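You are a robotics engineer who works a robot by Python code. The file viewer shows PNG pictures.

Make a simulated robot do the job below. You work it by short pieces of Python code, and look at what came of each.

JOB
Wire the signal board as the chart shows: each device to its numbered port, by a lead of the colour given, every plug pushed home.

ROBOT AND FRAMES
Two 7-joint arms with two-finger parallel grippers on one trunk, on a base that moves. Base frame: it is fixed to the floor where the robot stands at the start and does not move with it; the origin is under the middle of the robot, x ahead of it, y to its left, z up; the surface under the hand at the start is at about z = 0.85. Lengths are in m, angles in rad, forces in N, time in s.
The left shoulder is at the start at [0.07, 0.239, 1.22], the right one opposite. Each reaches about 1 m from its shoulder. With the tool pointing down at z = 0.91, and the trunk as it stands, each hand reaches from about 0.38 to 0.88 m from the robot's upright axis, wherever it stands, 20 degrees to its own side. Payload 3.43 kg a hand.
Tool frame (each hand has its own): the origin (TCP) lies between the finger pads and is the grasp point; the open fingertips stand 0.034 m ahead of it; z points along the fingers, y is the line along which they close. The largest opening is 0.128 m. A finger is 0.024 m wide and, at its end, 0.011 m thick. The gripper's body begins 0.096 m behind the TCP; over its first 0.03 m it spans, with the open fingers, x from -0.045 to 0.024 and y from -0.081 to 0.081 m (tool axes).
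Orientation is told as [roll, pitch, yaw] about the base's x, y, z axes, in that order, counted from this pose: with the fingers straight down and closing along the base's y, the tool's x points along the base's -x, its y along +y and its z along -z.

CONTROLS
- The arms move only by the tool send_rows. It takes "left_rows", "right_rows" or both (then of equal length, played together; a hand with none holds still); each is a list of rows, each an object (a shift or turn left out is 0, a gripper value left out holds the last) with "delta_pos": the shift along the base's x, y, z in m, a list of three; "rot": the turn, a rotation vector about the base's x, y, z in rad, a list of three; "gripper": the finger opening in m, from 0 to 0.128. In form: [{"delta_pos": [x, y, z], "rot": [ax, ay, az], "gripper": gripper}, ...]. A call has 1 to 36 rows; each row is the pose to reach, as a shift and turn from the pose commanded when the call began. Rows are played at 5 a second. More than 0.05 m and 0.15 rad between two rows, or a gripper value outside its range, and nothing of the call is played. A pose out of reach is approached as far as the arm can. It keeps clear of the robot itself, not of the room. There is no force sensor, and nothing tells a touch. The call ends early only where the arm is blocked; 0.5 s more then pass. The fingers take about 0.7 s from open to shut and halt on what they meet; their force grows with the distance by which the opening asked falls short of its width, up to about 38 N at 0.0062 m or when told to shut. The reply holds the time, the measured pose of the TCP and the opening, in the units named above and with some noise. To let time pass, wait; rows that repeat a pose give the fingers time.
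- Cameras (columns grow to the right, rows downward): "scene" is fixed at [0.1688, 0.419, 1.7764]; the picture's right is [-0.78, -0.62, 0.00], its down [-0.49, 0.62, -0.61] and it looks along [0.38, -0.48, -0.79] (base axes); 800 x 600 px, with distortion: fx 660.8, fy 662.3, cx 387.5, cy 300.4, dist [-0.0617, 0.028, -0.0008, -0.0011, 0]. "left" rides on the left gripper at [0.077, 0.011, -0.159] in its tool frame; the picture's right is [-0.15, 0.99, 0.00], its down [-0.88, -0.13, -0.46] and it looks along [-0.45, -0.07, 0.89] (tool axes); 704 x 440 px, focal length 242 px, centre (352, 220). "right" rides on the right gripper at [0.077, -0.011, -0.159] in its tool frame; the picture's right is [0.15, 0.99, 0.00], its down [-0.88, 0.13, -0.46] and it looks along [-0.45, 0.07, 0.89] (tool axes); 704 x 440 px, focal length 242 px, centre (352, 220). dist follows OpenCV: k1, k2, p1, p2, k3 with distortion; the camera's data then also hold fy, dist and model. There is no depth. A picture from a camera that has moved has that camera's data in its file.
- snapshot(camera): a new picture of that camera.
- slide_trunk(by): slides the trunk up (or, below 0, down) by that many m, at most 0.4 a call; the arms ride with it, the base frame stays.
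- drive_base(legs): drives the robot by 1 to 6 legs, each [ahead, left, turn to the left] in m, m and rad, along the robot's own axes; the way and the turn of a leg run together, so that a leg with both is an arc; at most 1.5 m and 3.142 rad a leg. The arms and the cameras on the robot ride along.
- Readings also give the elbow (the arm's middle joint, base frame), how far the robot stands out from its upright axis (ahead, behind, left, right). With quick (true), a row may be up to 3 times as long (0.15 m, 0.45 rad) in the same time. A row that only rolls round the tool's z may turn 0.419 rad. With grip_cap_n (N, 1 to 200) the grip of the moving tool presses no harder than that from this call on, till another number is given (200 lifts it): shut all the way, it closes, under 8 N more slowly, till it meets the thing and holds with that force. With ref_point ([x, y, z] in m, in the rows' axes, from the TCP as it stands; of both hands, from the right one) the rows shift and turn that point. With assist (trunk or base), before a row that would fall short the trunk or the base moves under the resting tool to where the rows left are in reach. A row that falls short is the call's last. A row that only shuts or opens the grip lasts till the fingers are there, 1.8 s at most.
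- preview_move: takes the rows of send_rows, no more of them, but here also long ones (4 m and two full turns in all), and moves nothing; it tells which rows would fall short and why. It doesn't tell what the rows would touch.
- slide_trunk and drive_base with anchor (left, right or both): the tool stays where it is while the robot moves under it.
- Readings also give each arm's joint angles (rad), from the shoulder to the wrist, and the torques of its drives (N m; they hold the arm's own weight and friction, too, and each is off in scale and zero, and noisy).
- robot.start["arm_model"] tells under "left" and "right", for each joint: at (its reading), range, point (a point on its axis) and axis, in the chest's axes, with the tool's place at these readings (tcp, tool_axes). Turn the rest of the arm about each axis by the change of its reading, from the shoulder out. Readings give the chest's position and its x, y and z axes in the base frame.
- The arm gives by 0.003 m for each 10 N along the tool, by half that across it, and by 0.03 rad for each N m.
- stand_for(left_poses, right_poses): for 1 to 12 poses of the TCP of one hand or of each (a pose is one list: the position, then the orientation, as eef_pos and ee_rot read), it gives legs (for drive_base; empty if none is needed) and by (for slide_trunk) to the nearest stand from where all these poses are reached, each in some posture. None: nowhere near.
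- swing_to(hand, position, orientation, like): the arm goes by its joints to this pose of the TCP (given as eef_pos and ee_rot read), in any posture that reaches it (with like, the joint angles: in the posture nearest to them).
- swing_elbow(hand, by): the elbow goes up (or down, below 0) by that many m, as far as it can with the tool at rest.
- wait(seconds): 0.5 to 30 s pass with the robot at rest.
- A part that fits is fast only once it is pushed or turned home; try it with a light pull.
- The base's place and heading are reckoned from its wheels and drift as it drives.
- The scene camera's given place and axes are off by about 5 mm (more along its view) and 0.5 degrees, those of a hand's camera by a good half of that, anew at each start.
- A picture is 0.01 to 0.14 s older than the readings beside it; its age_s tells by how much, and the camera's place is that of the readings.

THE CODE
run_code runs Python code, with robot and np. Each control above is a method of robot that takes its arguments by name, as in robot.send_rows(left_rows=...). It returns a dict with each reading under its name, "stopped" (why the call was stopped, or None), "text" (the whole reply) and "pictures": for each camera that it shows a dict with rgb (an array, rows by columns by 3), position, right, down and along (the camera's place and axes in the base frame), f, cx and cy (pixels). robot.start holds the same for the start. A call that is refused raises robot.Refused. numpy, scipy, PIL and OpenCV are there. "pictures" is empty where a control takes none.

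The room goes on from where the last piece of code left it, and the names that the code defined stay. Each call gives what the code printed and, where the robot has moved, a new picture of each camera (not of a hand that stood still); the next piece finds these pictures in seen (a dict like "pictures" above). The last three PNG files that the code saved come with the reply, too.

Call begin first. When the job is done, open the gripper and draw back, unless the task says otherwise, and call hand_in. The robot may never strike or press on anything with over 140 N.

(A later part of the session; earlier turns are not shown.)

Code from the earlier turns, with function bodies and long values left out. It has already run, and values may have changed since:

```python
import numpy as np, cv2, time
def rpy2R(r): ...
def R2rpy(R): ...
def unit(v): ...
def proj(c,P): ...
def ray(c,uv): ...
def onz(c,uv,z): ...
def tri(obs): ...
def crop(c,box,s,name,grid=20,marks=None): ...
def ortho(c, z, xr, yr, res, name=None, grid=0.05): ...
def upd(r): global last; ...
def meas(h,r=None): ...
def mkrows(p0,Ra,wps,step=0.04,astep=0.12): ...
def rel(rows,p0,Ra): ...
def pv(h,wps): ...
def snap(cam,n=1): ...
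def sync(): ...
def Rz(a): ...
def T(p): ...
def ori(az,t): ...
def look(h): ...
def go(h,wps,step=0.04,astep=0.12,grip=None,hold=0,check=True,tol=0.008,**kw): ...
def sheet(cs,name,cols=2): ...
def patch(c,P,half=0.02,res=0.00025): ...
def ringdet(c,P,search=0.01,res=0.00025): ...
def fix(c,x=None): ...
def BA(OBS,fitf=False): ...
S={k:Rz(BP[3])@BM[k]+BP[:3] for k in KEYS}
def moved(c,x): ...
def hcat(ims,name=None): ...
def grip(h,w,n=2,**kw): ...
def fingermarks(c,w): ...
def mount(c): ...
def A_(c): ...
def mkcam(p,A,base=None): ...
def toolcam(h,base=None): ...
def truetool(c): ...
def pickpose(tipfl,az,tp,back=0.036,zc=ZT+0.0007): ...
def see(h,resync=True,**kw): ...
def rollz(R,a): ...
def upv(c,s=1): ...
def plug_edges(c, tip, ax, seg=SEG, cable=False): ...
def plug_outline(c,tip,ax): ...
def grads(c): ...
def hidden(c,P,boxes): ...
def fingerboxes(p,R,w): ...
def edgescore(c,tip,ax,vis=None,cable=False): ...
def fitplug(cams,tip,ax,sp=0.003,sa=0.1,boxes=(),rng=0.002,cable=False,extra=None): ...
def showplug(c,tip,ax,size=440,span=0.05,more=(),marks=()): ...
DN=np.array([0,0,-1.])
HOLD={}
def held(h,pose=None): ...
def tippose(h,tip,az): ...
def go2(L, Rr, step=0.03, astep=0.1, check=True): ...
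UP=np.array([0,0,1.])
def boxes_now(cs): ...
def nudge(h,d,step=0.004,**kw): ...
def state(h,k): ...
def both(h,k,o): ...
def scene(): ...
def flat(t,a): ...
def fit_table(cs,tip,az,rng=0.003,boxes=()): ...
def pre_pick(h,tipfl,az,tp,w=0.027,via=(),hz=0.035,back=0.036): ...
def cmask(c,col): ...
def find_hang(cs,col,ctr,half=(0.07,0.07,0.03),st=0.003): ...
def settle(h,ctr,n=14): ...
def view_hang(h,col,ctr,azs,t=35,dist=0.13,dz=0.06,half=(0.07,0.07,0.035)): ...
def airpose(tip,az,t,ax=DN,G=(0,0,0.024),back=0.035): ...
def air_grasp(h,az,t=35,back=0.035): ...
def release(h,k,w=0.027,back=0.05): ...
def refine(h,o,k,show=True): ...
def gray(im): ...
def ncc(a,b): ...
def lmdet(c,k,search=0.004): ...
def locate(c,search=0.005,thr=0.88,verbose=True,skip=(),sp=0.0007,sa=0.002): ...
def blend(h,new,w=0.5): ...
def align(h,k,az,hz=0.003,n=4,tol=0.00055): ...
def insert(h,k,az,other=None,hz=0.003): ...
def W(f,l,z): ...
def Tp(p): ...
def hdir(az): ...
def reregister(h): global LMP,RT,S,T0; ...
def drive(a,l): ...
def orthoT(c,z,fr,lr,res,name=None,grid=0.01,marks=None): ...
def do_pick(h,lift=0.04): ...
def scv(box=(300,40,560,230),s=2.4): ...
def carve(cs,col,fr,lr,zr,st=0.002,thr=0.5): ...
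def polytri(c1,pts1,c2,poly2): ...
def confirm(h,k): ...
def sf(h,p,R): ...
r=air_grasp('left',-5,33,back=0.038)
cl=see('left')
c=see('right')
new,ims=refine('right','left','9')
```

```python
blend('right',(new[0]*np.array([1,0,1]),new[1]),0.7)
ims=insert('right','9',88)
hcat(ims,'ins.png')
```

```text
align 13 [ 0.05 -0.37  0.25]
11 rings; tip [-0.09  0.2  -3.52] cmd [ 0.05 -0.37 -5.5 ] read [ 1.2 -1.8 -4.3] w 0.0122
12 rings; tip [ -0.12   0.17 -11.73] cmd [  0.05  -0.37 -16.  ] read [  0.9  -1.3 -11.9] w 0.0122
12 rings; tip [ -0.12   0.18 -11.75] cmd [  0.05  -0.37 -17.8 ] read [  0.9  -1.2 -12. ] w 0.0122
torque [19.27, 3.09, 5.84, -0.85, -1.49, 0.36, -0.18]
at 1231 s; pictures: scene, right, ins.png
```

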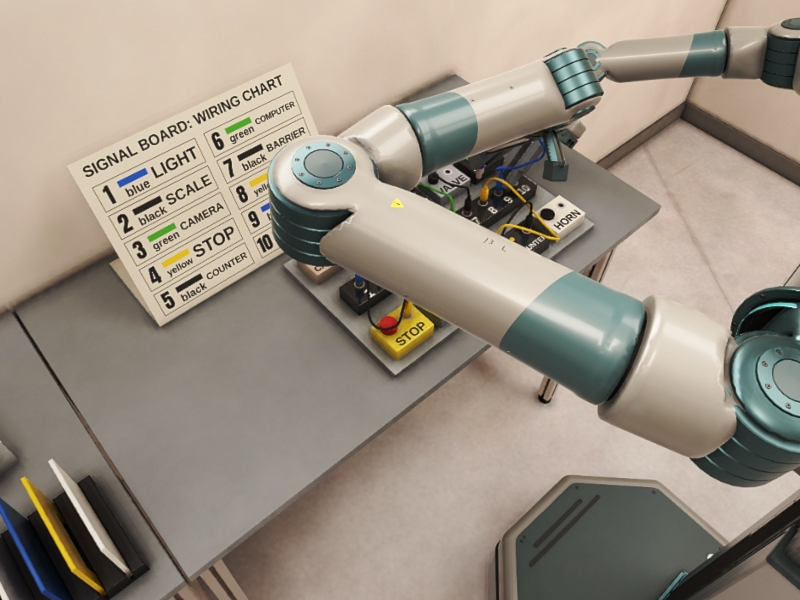

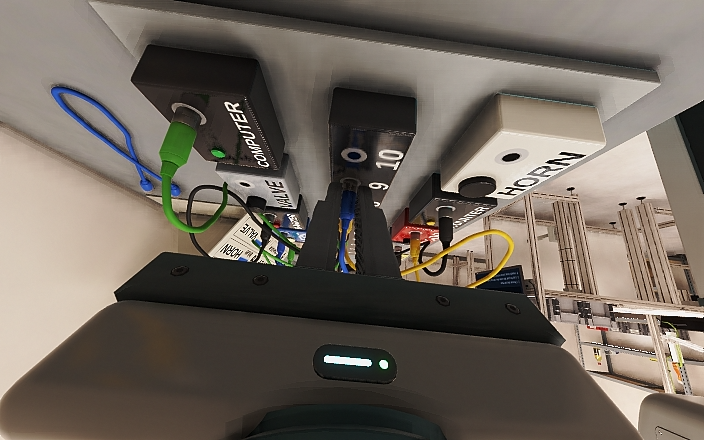

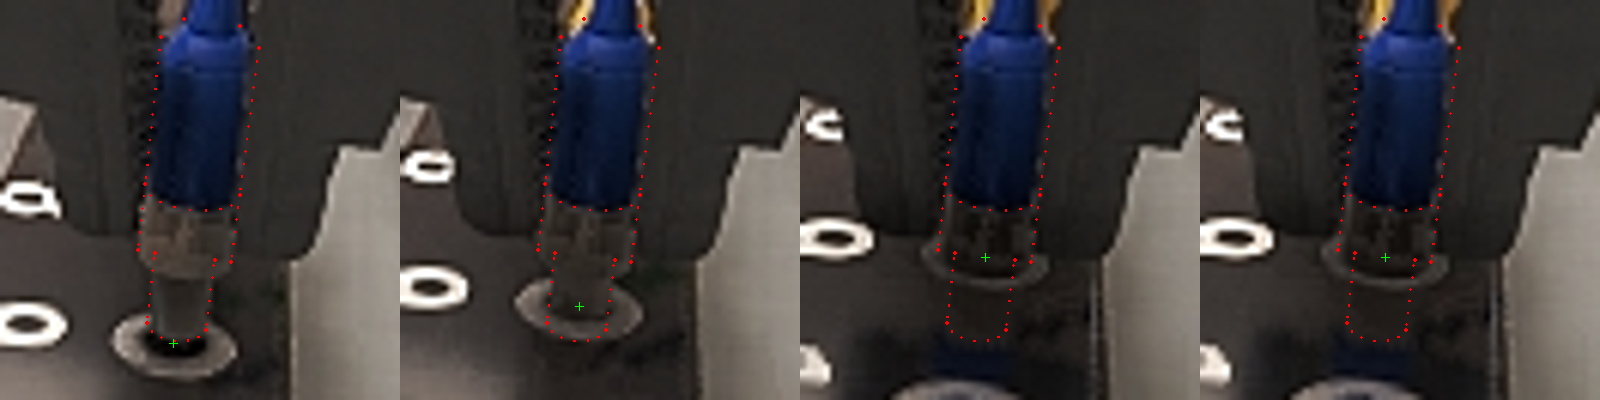

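```python
release('right','9')
go('right',[(W(0.654,-0.48,1.02),ori(88,45)),(W(0.60,-0.62,1.03),ori(92,45))],step=0.025)
grip('right',0.08)
go('left',[tippose('left',W(0.56,-0.30,1.07),-10),tippose('left',W(0.551,-0.40,1.02),-5)],step=0.015)
cl=see('left'); c=see('right'); hcat([upv(cl,2)],'v.png'); hcat([upv(c,2)],'v2.png')
```

```text
9 seated depth [  0.38  -0.02 -11.73]
left 11 marks dx [ 0.1  0.1 -0.3 -0.5  0.3  0.6] res med 0.42 max 1.38
right 2 marks dx [ 2.4 -0.   2.9 -0.6  0.5  0.4] res med 0.62 max 0.85
at 1244 s; pictures: scene, right, left, v.png, v2.png
```

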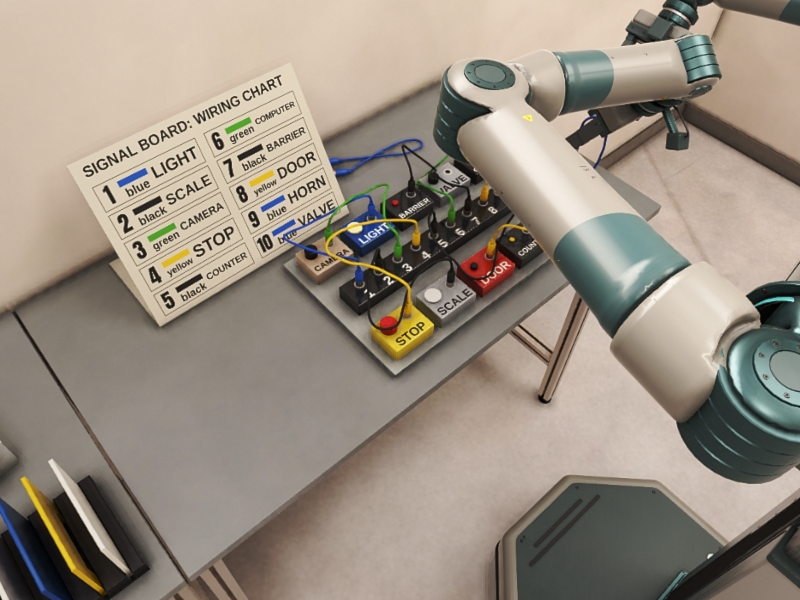

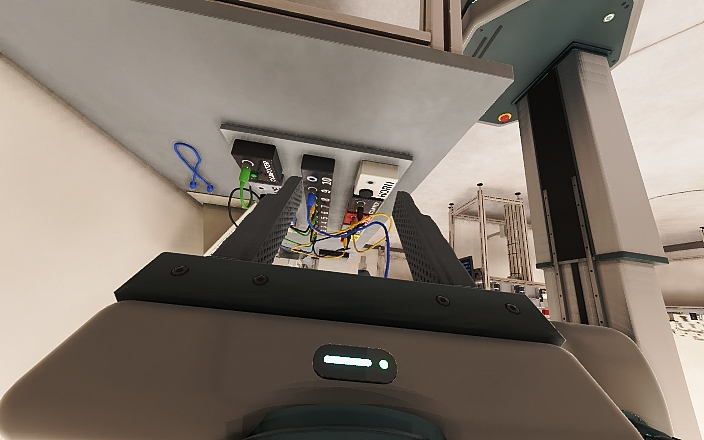

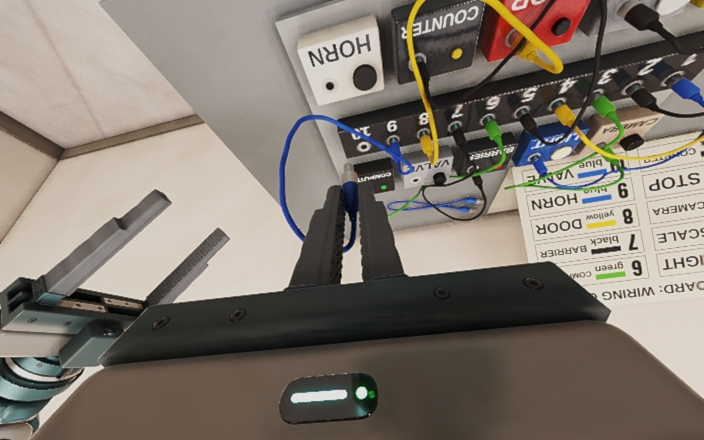

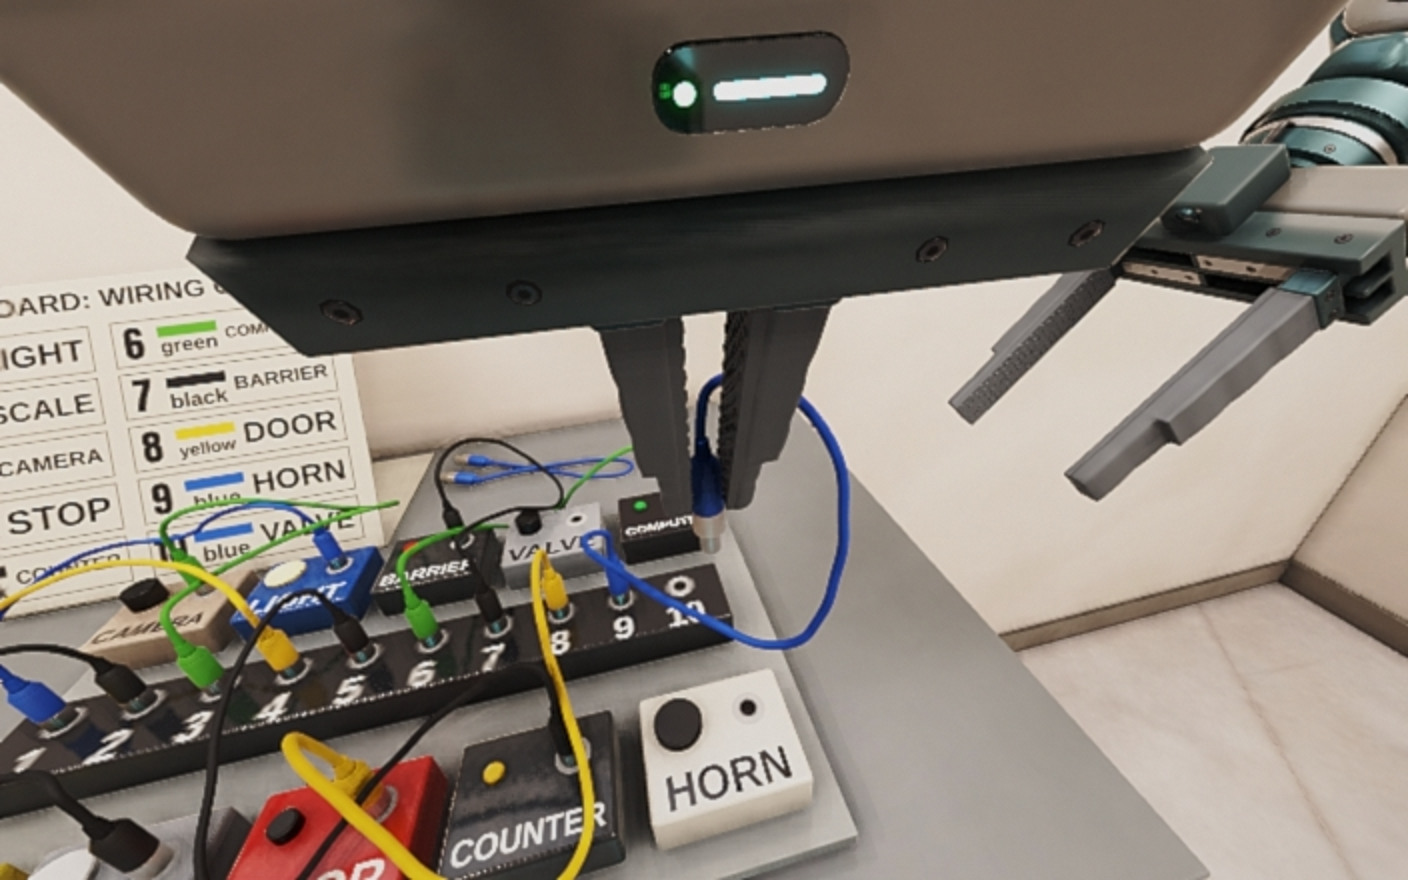

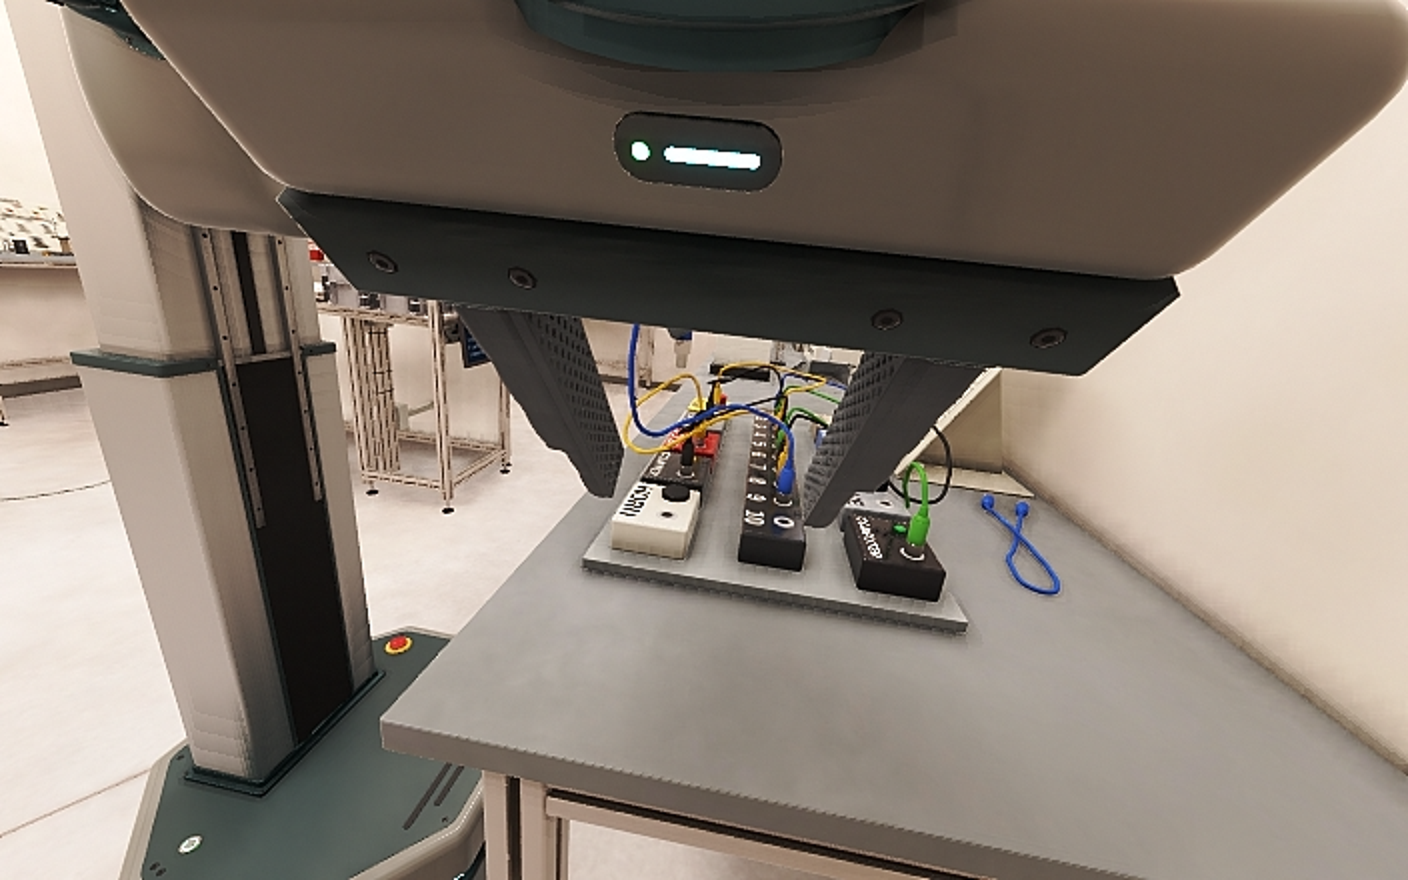

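```python
r=carve([cl,c],'blue',(0.44,0.68),(-0.56,-0.30),(0.93,1.12))
print(type(r), getattr(r,'shape',None))
P=np.array(r)
if P.ndim==2 and len(P):
    Q=P if abs(P[:,1].mean()+0.4)<0.06 else np.array([Tp(x) for x in P])
    import collections
    d=collections.defaultdict(list)
    for q in Q: d[(round(q[0]/0.012),round(q[2]/0.02))].append(q)
    for k in sorted(d): 
        a=np.array(d[k]); print(np.round(a.mean(0),3),len(a),np.round([a[:,1].min(),a[:,1].max()],3))
```

```text
<class 'numpy.ndarray'> (4614, 3)
[ 0.509 -0.409  1.005] 40 [-0.416 -0.4  ]
[ 0.506 -0.396  1.02 ] 92 [-0.406 -0.388]
[ 0.503 -0.382  1.039] 88 [-0.392 -0.372]
[ 0.502 -0.373  1.05 ] 7 [-0.376 -0.37 ]
[ 0.519 -0.426  0.986] 40 [-0.436 -0.418]
[ 0.516 -0.427  0.997] 186 [-0.444 -0.404]
[ 0.518 -0.442  1.018] 84 [-0.446 -0.434]
[ 0.519 -0.445  1.038] 56 [-0.448 -0.44 ]
[ 0.519 -0.444  1.053] 15 [-0.446 -0.442]
[ 0.532 -0.425  0.969] 44 [-0.436 -0.414]
[ 0.527 -0.435  0.978] 170 [-0.448 -0.422]
[ 0.523 -0.441  0.997] 46 [-0.446 -0.432]
[ 0.522 -0.445  1.018] 23 [-0.448 -0.442]
[ 0.522 -0.447  1.041] 22 [-0.45  -0.444]
[ 0.522 -0.446  1.053] 15 [-0.448 -0.444]
[ 0.54  -0.411  0.967] 70 [-0.426 -0.398]
[ 0.54  -0.45   0.978] 55 [-0.458 -0.44 ]
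[ 0.542 -0.352  1.041] 37 [-0.358 -0.348]
[ 0.549 -0.399  0.969] 39 [-0.408 -0.392]
[ 0.552 -0.427  0.978] 137 [-0.468 -0.384]
[ 0.557 -0.466  0.991] 12 [-0.47  -0.462]
[ 0.55  -0.389  1.046] 88 [-0.406 -0.346]
[ 0.555 -0.42   1.051] 19 [-0.462 -0.394]
[ 0.561 -0.385  0.97 ] 3 [-0.386 -0.384]
[ 0.564 -0.38   0.976] 105 [-0.39 -0.37]
[ 0.564 -0.47   0.994] 44 [-0.476 -0.466]
[ 0.562 -0.46   1.054] 22 [-0.464 -0.458]
[ 0.576 -0.364  0.98 ] 200 [-0.38  -0.348]
[ 0.575 -0.475  1.001] 70 [-0.48 -0.47]
[ 0.587 -0.354  0.982] 97 [-0.362 -0.346]
[ 0.584 -0.479  1.007] 34 [-0.484 -0.476]
[ 0.587 -0.481  1.011] 41 [-0.486 -0.476]
[ 0.599 -0.349  0.983] 115 [-0.358 -0.338]
[ 0.602 -0.41   0.998] 32 [-0.416 -0.404]
[ 0.6   -0.484  1.015] 41 [-0.488 -0.48 ]
[ 0.61  -0.344  0.981] 135 [-0.354 -0.336]
[ 0.611 -0.411  0.997] 174 [-0.42  -0.402]
[ 0.611 -0.487  1.016] 48 [-0.492 -0.482]
[ 0.628 -0.334  0.97 ] 3 [-0.336 -0.332]
[ 0.624 -0.345  0.977] 113 [-0.408 -0.332]
[ 0.623 -0.412  0.993] 147 [-0.422 -0.402]
[ 0.624 -0.49   1.014] 50 [-0.496 -0.48 ]
[ 0.628 -0.48   1.034] 10 [-0.486 -0.476]
[ 0.638 -0.51   0.947] 9 [-0.514 -0.506]
[ 0.637 -0.361  0.968] 101 [-0.514 -0.33 ]
[ 0.636 -0.435  0.98 ] 309 [-0.512 -0.332]
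[ 0.636 -0.46   0.996] 167 [-0.508 -0.404]
[ 0.632 -0.425  1.016] 89 [-0.498 -0.348]
[ 0.63  -0.479  1.035] 7 [-0.482 -0.476]
[ 0.65  -0.347  0.93 ] 22 [-0.354 -0.338]
[ 0.651 -0.343  0.938] 91 [-0.354 -0.33 ]
[ 0.648 -0.368  0.963] 402 [-0.508 -0.328]
[ 0.645 -0.435  0.979] 280 [-0.514 -0.406]
[ 0.642 -0.455  0.992] 12 [-0.506 -0.416]
[ 0.656 -0.343  0.93 ] 28 [-0.352 -0.334]
[ 0.655 -0.34   0.939] 156 [-0.352 -0.328]
[ 0.654 -0.338  0.954] 52 [-0.35  -0.328]
[ 0.671 -0.422  1.026] 20 [-0.424 -0.418]
at 1244 s; pictures: none, as the robot has not moved
```

```python
go('left',[tippose('left',W(0.578,-0.42,1.0),-10),tippose('left',W(0.578,-0.42,0.945),-10)],step=0.012)
go('right',[(W(0.59,-0.60,1.02),ori(88,42))],step=0.025)
cl=see('left'); c=see('right'); hcat([upv(cl,2)],'v.png'); hcat([upv(c,2)],'v2.png')
```

```text
left 12 marks dx [-1.   0.4 -0.9  0.2  0.6 -0.6] res med 0.42 max 0.81
right 2 marks dx [ 1.5 -0.9  0.6 -0.   0.3  0.3] res med 0.51 max 0.64
at 1248 s; pictures: scene, right, left, v.png, v2.png
```

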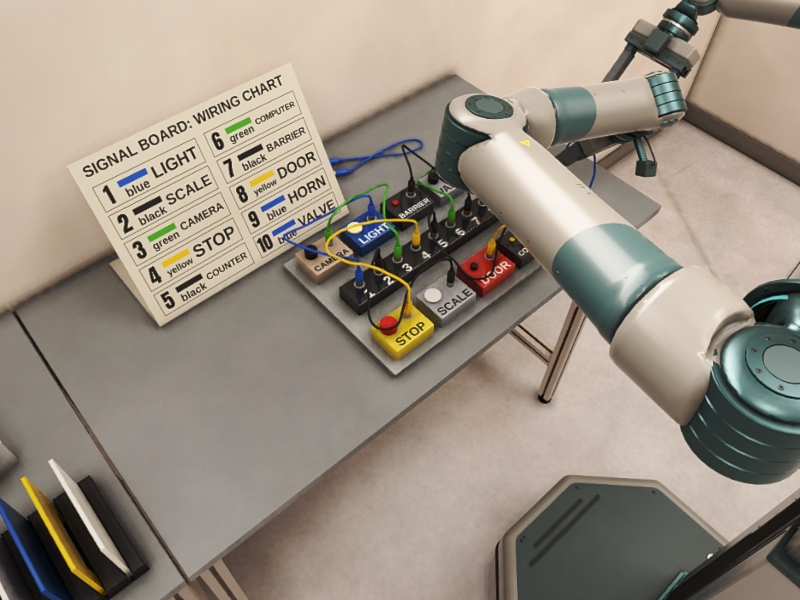

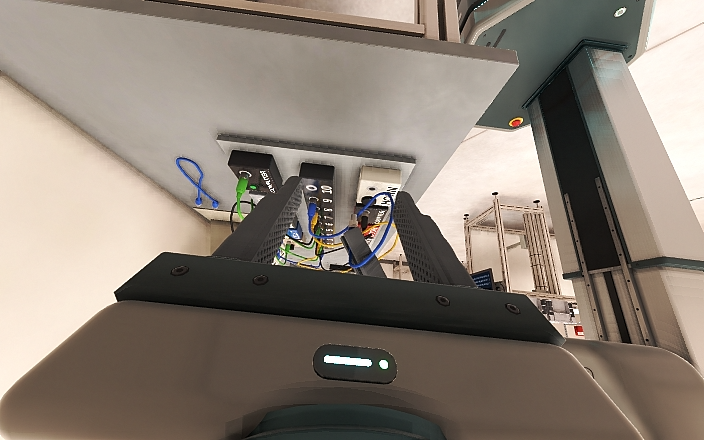

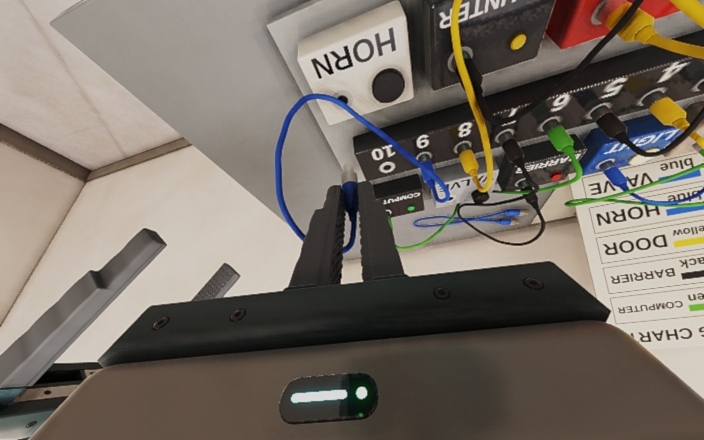

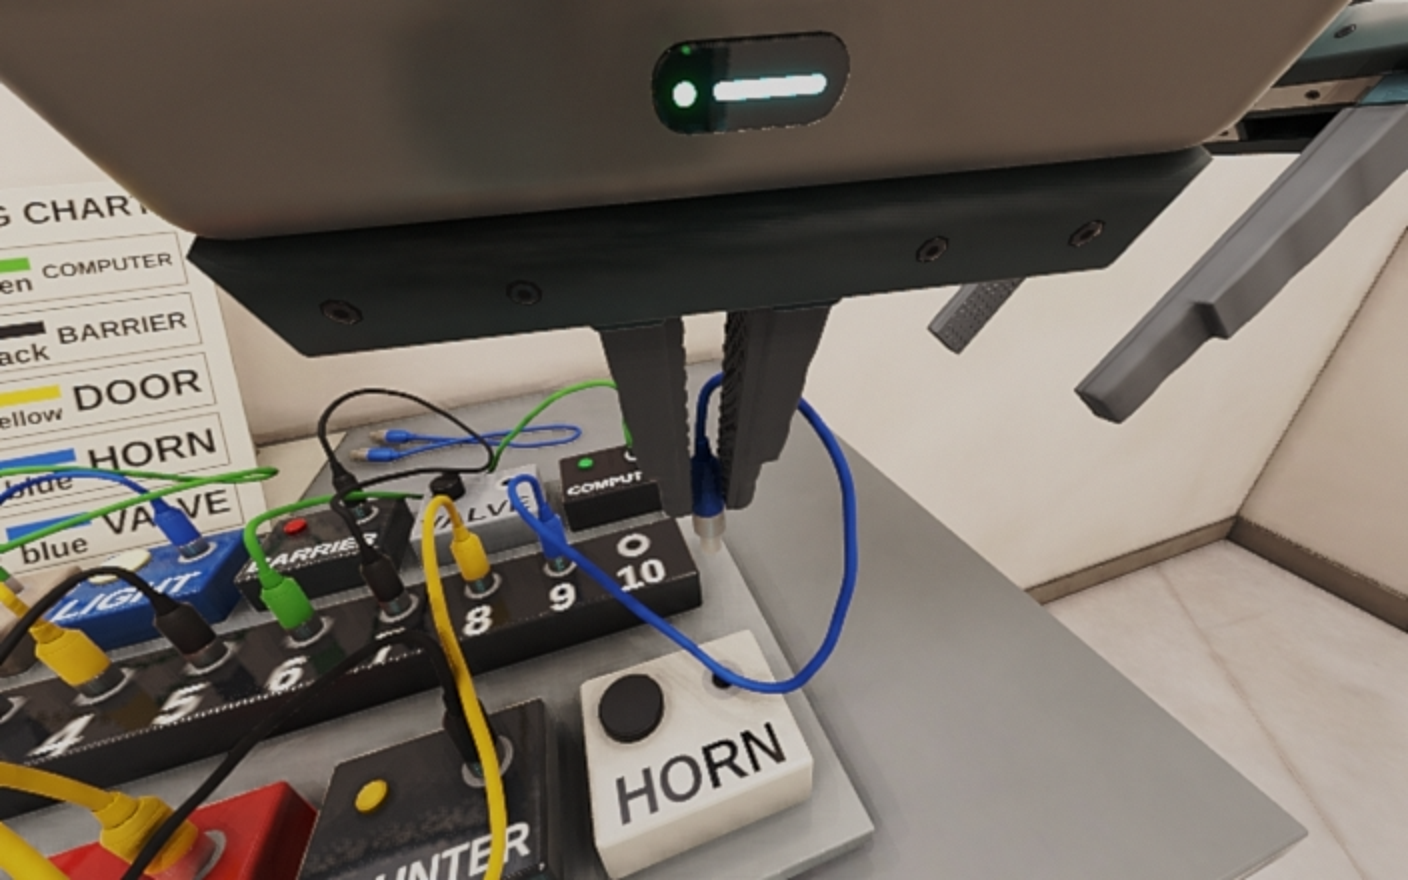

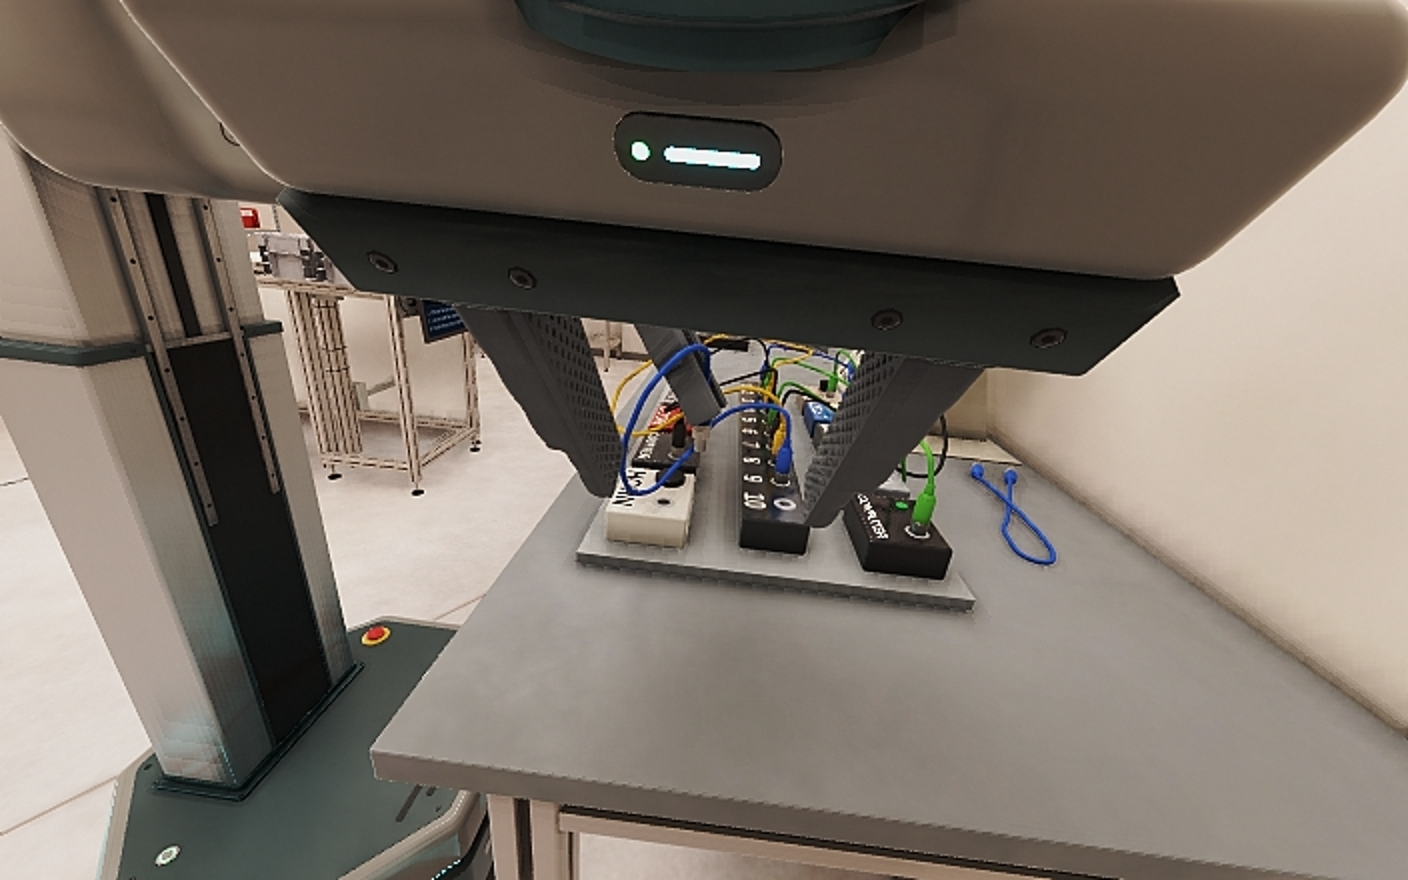

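```python
go('left',[tippose('left',W(0.566,-0.418,0.922),-5),tippose('left',S['HORN']+UP*0.018,-5)],step=0.008)
go('right',[(W(0.60,-0.58,1.01),ori(90,35))],step=0.025)
new,ims=refine('left','right','HORN')
print(new,HOLD['left'])
hcat(ims if isinstance(ims,list) else [ims],'v.png')
cl=see('left'); hcat([upv(cl,2)],'v2.png')
```

```text
refine [-2.1433  1.351   0.4113] [-0.0526  0.0361 -0.998 ] rings 10 1 hold (array([0.0224, 0.0012, 0.0547]), array([0.5893, 0.    , 0.8079]))
(array([0.0224, 0.0012, 0.0547]), array([0.5893, 0.    , 0.8079])) (array([0.0208, 0.    , 0.0563]), array([ 0.547 , -0.    ,  0.8371]))
left 10 marks dx [-0.6  0.1 -0.4 -0.6  1.2  0. ] res med 0.30 max 1.15
at 1253 s; pictures: scene, right, left, v.png, v2.png
```

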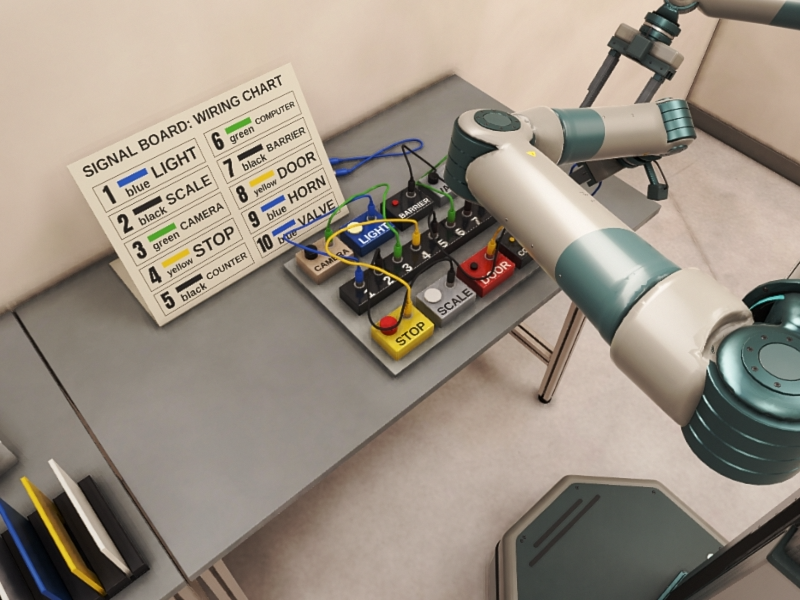

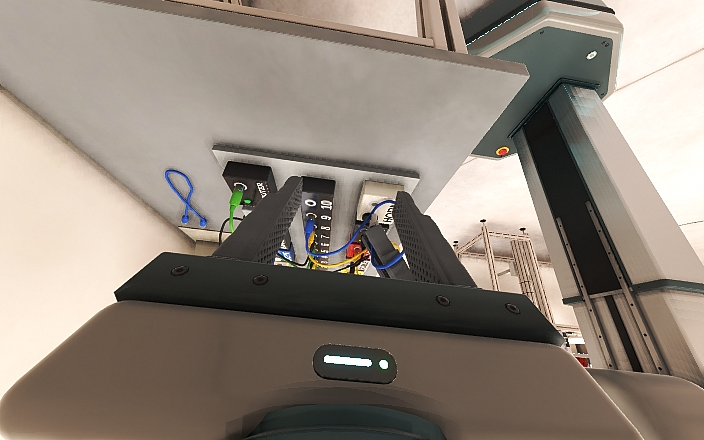

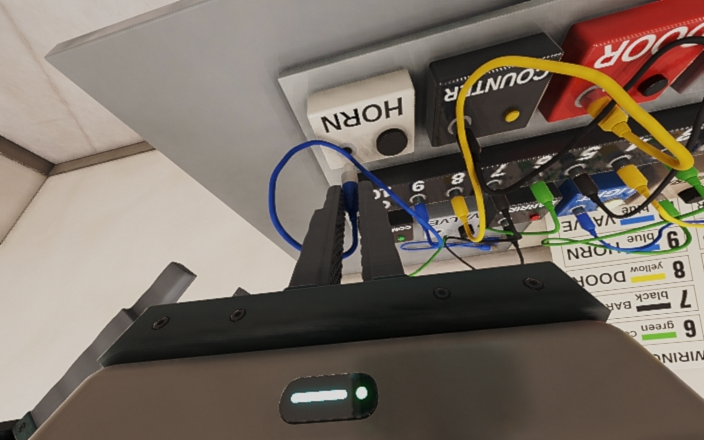

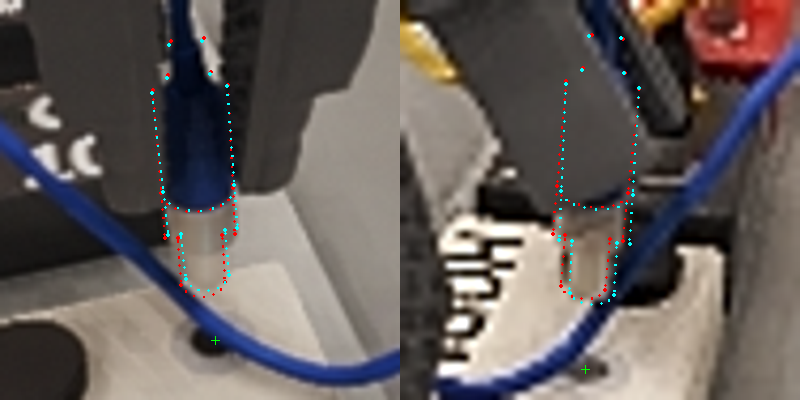

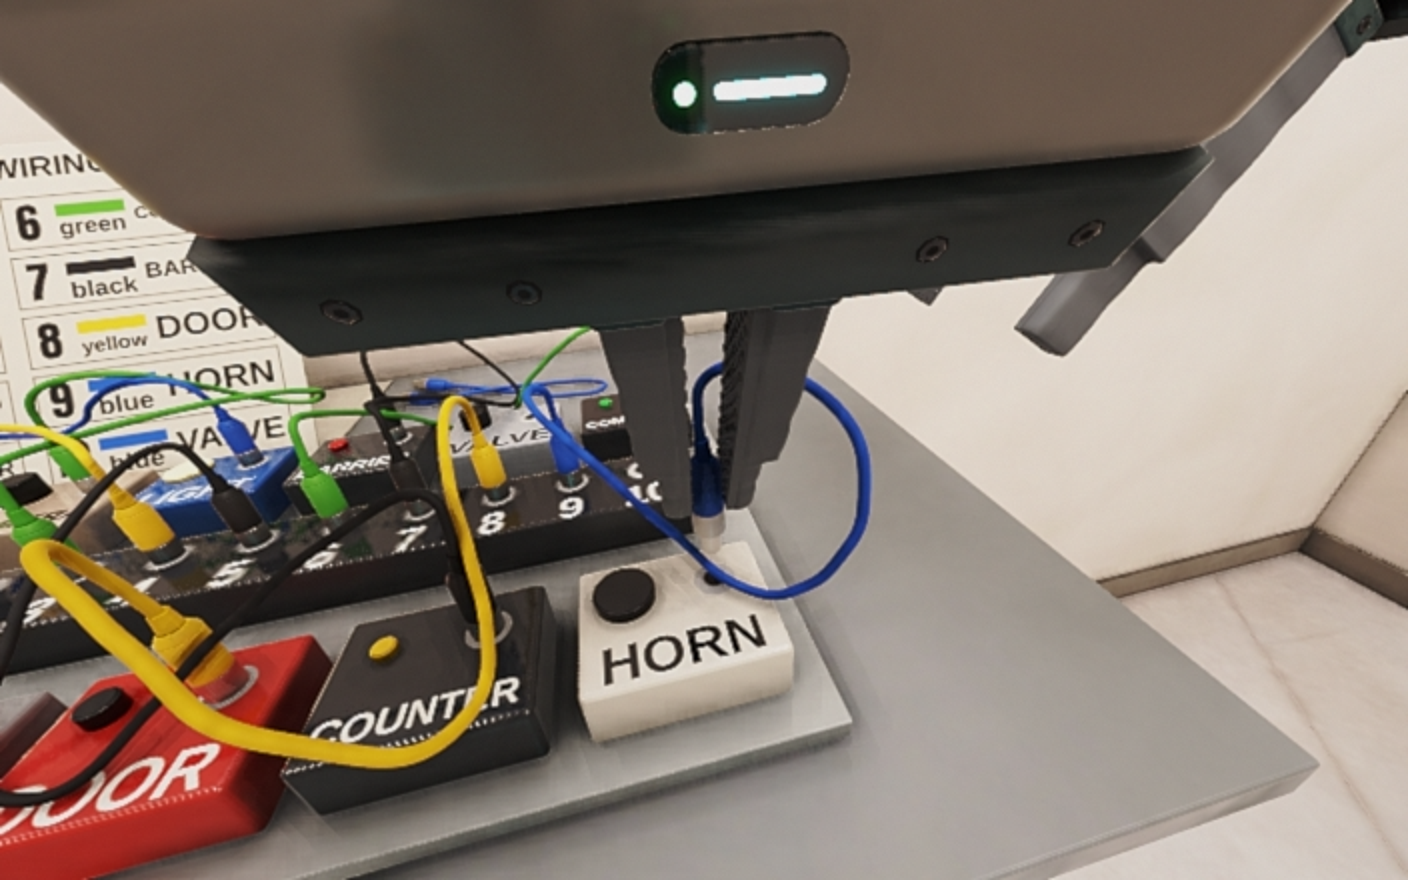

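```python
go('right',[(W(0.59,-0.60,1.02),ori(90,40))],step=0.025)
go('left',[tippose('left',W(0.558,-0.42,0.935),-5),tippose('left',W(0.555,-0.418,0.935),-45)],step=0.008,astep=0.06)
go('left',[tippose('left',S['HORN']+UP*0.02,-45)],step=0.008)
cl=see('left'); c=see('right'); t,a=held('left')
hcat([showplug(cl,t,a,500,0.12),showplug(c,t,a,500,0.12)],'v.png'); hcat([upv(cl,2)],'v2.png')
```

```text
left 11 marks dx [-1.   0.3 -0.6 -0.1 -0.5 -0.4] res med 0.39 max 1.35
right 2 marks dx [ 1.5 -0.8  0.4 -0.1  0.   0.5] res med 0.59 max 0.68
at 1260 s; pictures: scene, right, left, v.png, v2.png
```

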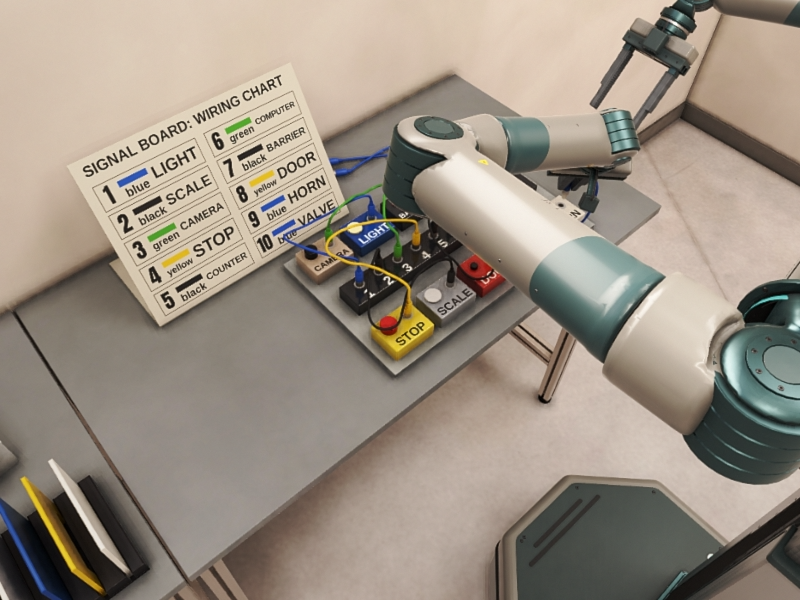

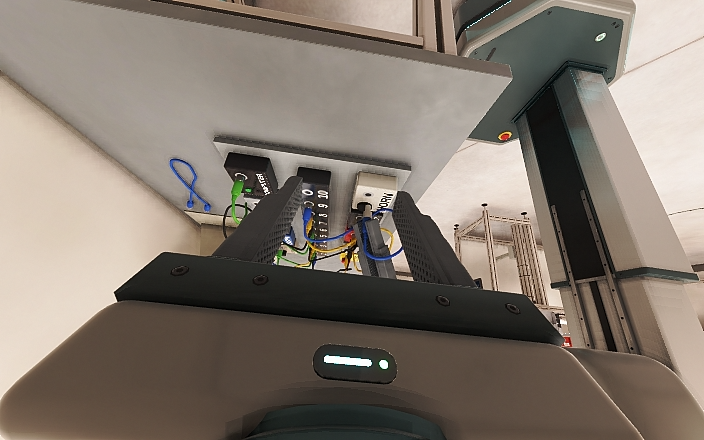

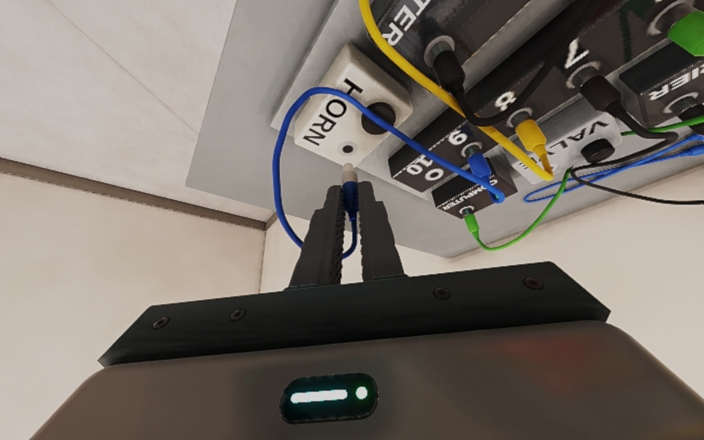

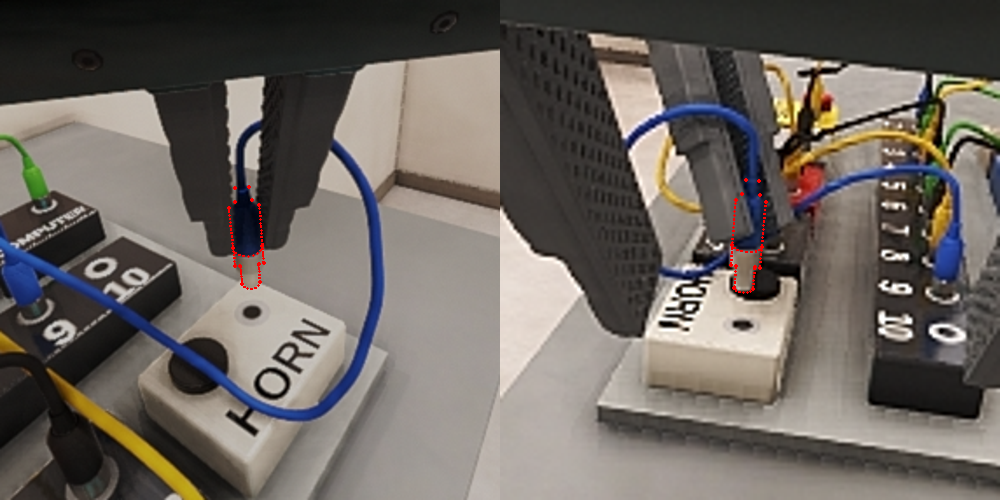

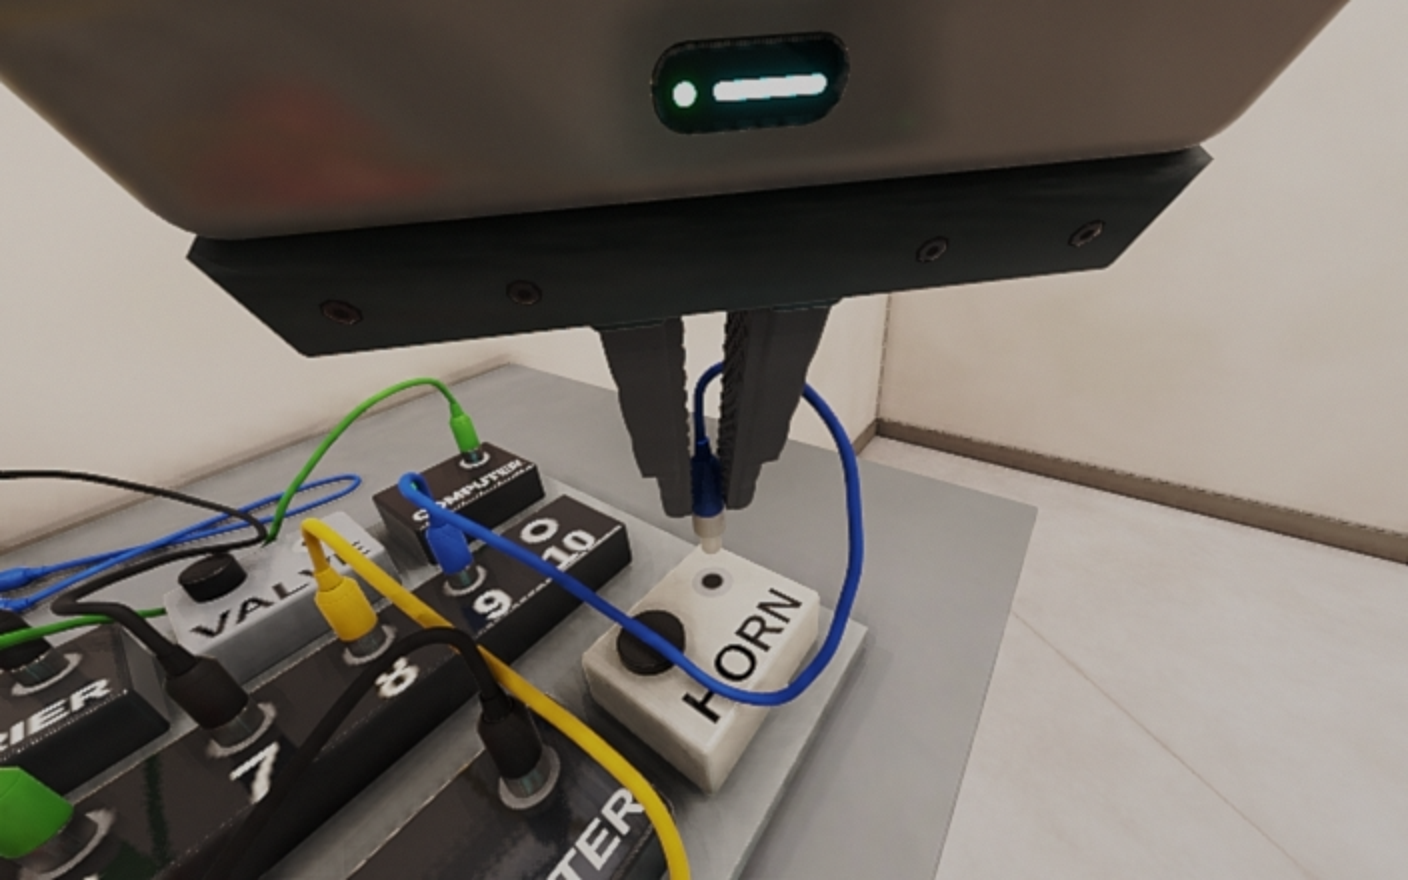

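```python
import cv2
def holepos(c,P,half=0.008,res=0.0001):
    n=int(2*half/res); g=(np.arange(n)-n/2+0.5)*res
    X,Y=np.meshgrid(g,g)
    pts=np.stack([P[0]+X,P[1]+Y,np.full_like(X,P[2])],-1).reshape(-1,3)
    uv=np.array(proj(c,pts)).reshape(n,n,2).astype(np.float32)
    im=cv2.remap(c['rgb'],uv[...,0],uv[...,1],cv2.INTER_CUBIC).astype(float).mean(2)
    lo,hi=np.percentile(im,3),np.percentile(im,60)
    m=(im<(lo+hi)/2).astype(np.uint8)
    k,lab,st,cen=cv2.connectedComponentsWithStats(m)
    j=1+np.argmin([np.hypot(*(cen[i]-n/2))-0.002*st[i,4] for i in range(1,k)])
    d=(cen[j]-n/2+0.5)*res
    from PIL import Image
    return d,np.sqrt(st[j,4]/np.pi)*res,Image.fromarray(im.clip(0,255).astype(np.uint8)).convert('RGB').resize((320,320))
ims=[]
for cc in (cl,c):
    for k in ('HORN','10'):
        d,r,im=holepos(cc,S[k]); print(cc['cam'],k,np.round(d*1000,2),round(r*1000,2)); ims.append(im)
hcat(ims,'v.png')
print([o[0] for o in cl['ob']])
```

```text
left HORN [0.17 0.  ] 4.73
left 10 [ 0.11 -0.02] 4.51
right HORN [0.12 0.05] 4.73
right 10 [-0.26 -0.15] 4.32
['10', 'HORN', 'd7', 'd9', 'd10', 'BARRIER2', 'VALVE0', 'VALVE1', 'COMPUTER1', 'HORN1', 'HORN2']
at 1260 s; pictures: v.png
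```

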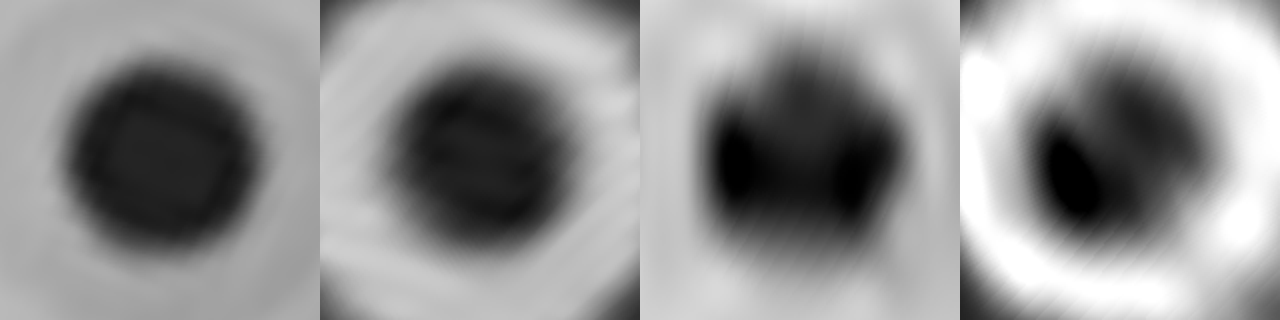

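```python
new2,ims=refine('left','right','HORN')
print(new2,HOLD['left'])
hcat(ims if isinstance(ims,list) else [ims],'v.png')
```

```text
refine [0.0279 0.0664 0.17  ] [ 0.0146 -0.0035 -0.9999] rings 11 2 hold (array([0.0207, 0.0001, 0.0562]), array([0.5413, 0.    , 0.8409]))
(array([0.0207, 0.0001, 0.0562]), array([0.5413, 0.    , 0.8409])) (array([0.0208, 0.    , 0.0563]), array([ 0.547 , -0.    ,  0.8371]))
at 1261 s; pictures: scene, v.png
```

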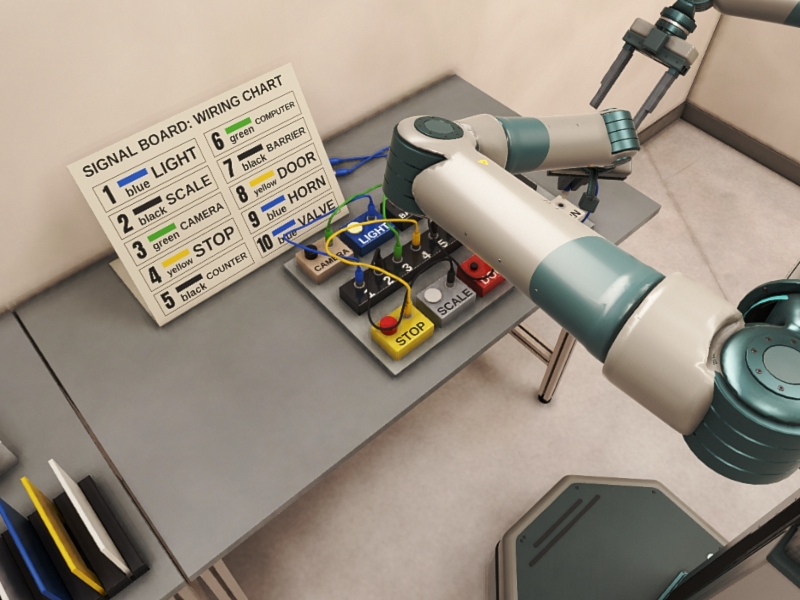

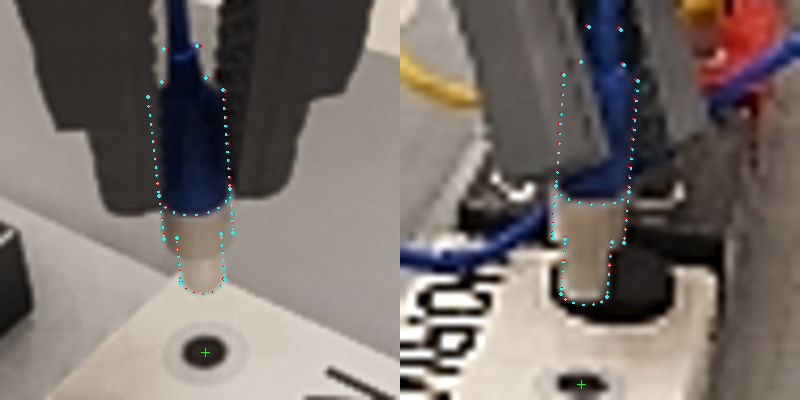

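```python
ims=insert('left','HORN',-45)
hcat(ims,'ins.png')
c=see('right'); hcat([showplug(c,S['HORN']+DN*0.012,DN,500,0.12)],'v.png')
```

```text
align 11 [ 0.29 -0.22 -0.32]
10 rings; tip [ 0.53 -0.4  -4.33] cmd [ 0.29 -0.22 -5.5 ] read [ 0.1 -0.7 -5.2] w 0.0124
10 rings; tip [  0.65  -0.49 -12.34] cmd [  0.29  -0.22 -16.  ] read [  0.3  -0.3 -13.7] w 0.0124
10 rings; tip [  0.61  -0.47 -12.39] cmd [  0.29  -0.22 -17.8 ] read [  0.3  -0.4 -13.9] w 0.0124
torque [20.21, 0.05, 6.45, 1.24, 0.51, -0.28, -0.01]
right 1 marks dx [ 1.8 -0.7 -0.3  0.2  0.2  0.5] res med 0.27 max 0.27
at 1268 s; pictures: scene, left, ins.png, v.png
```

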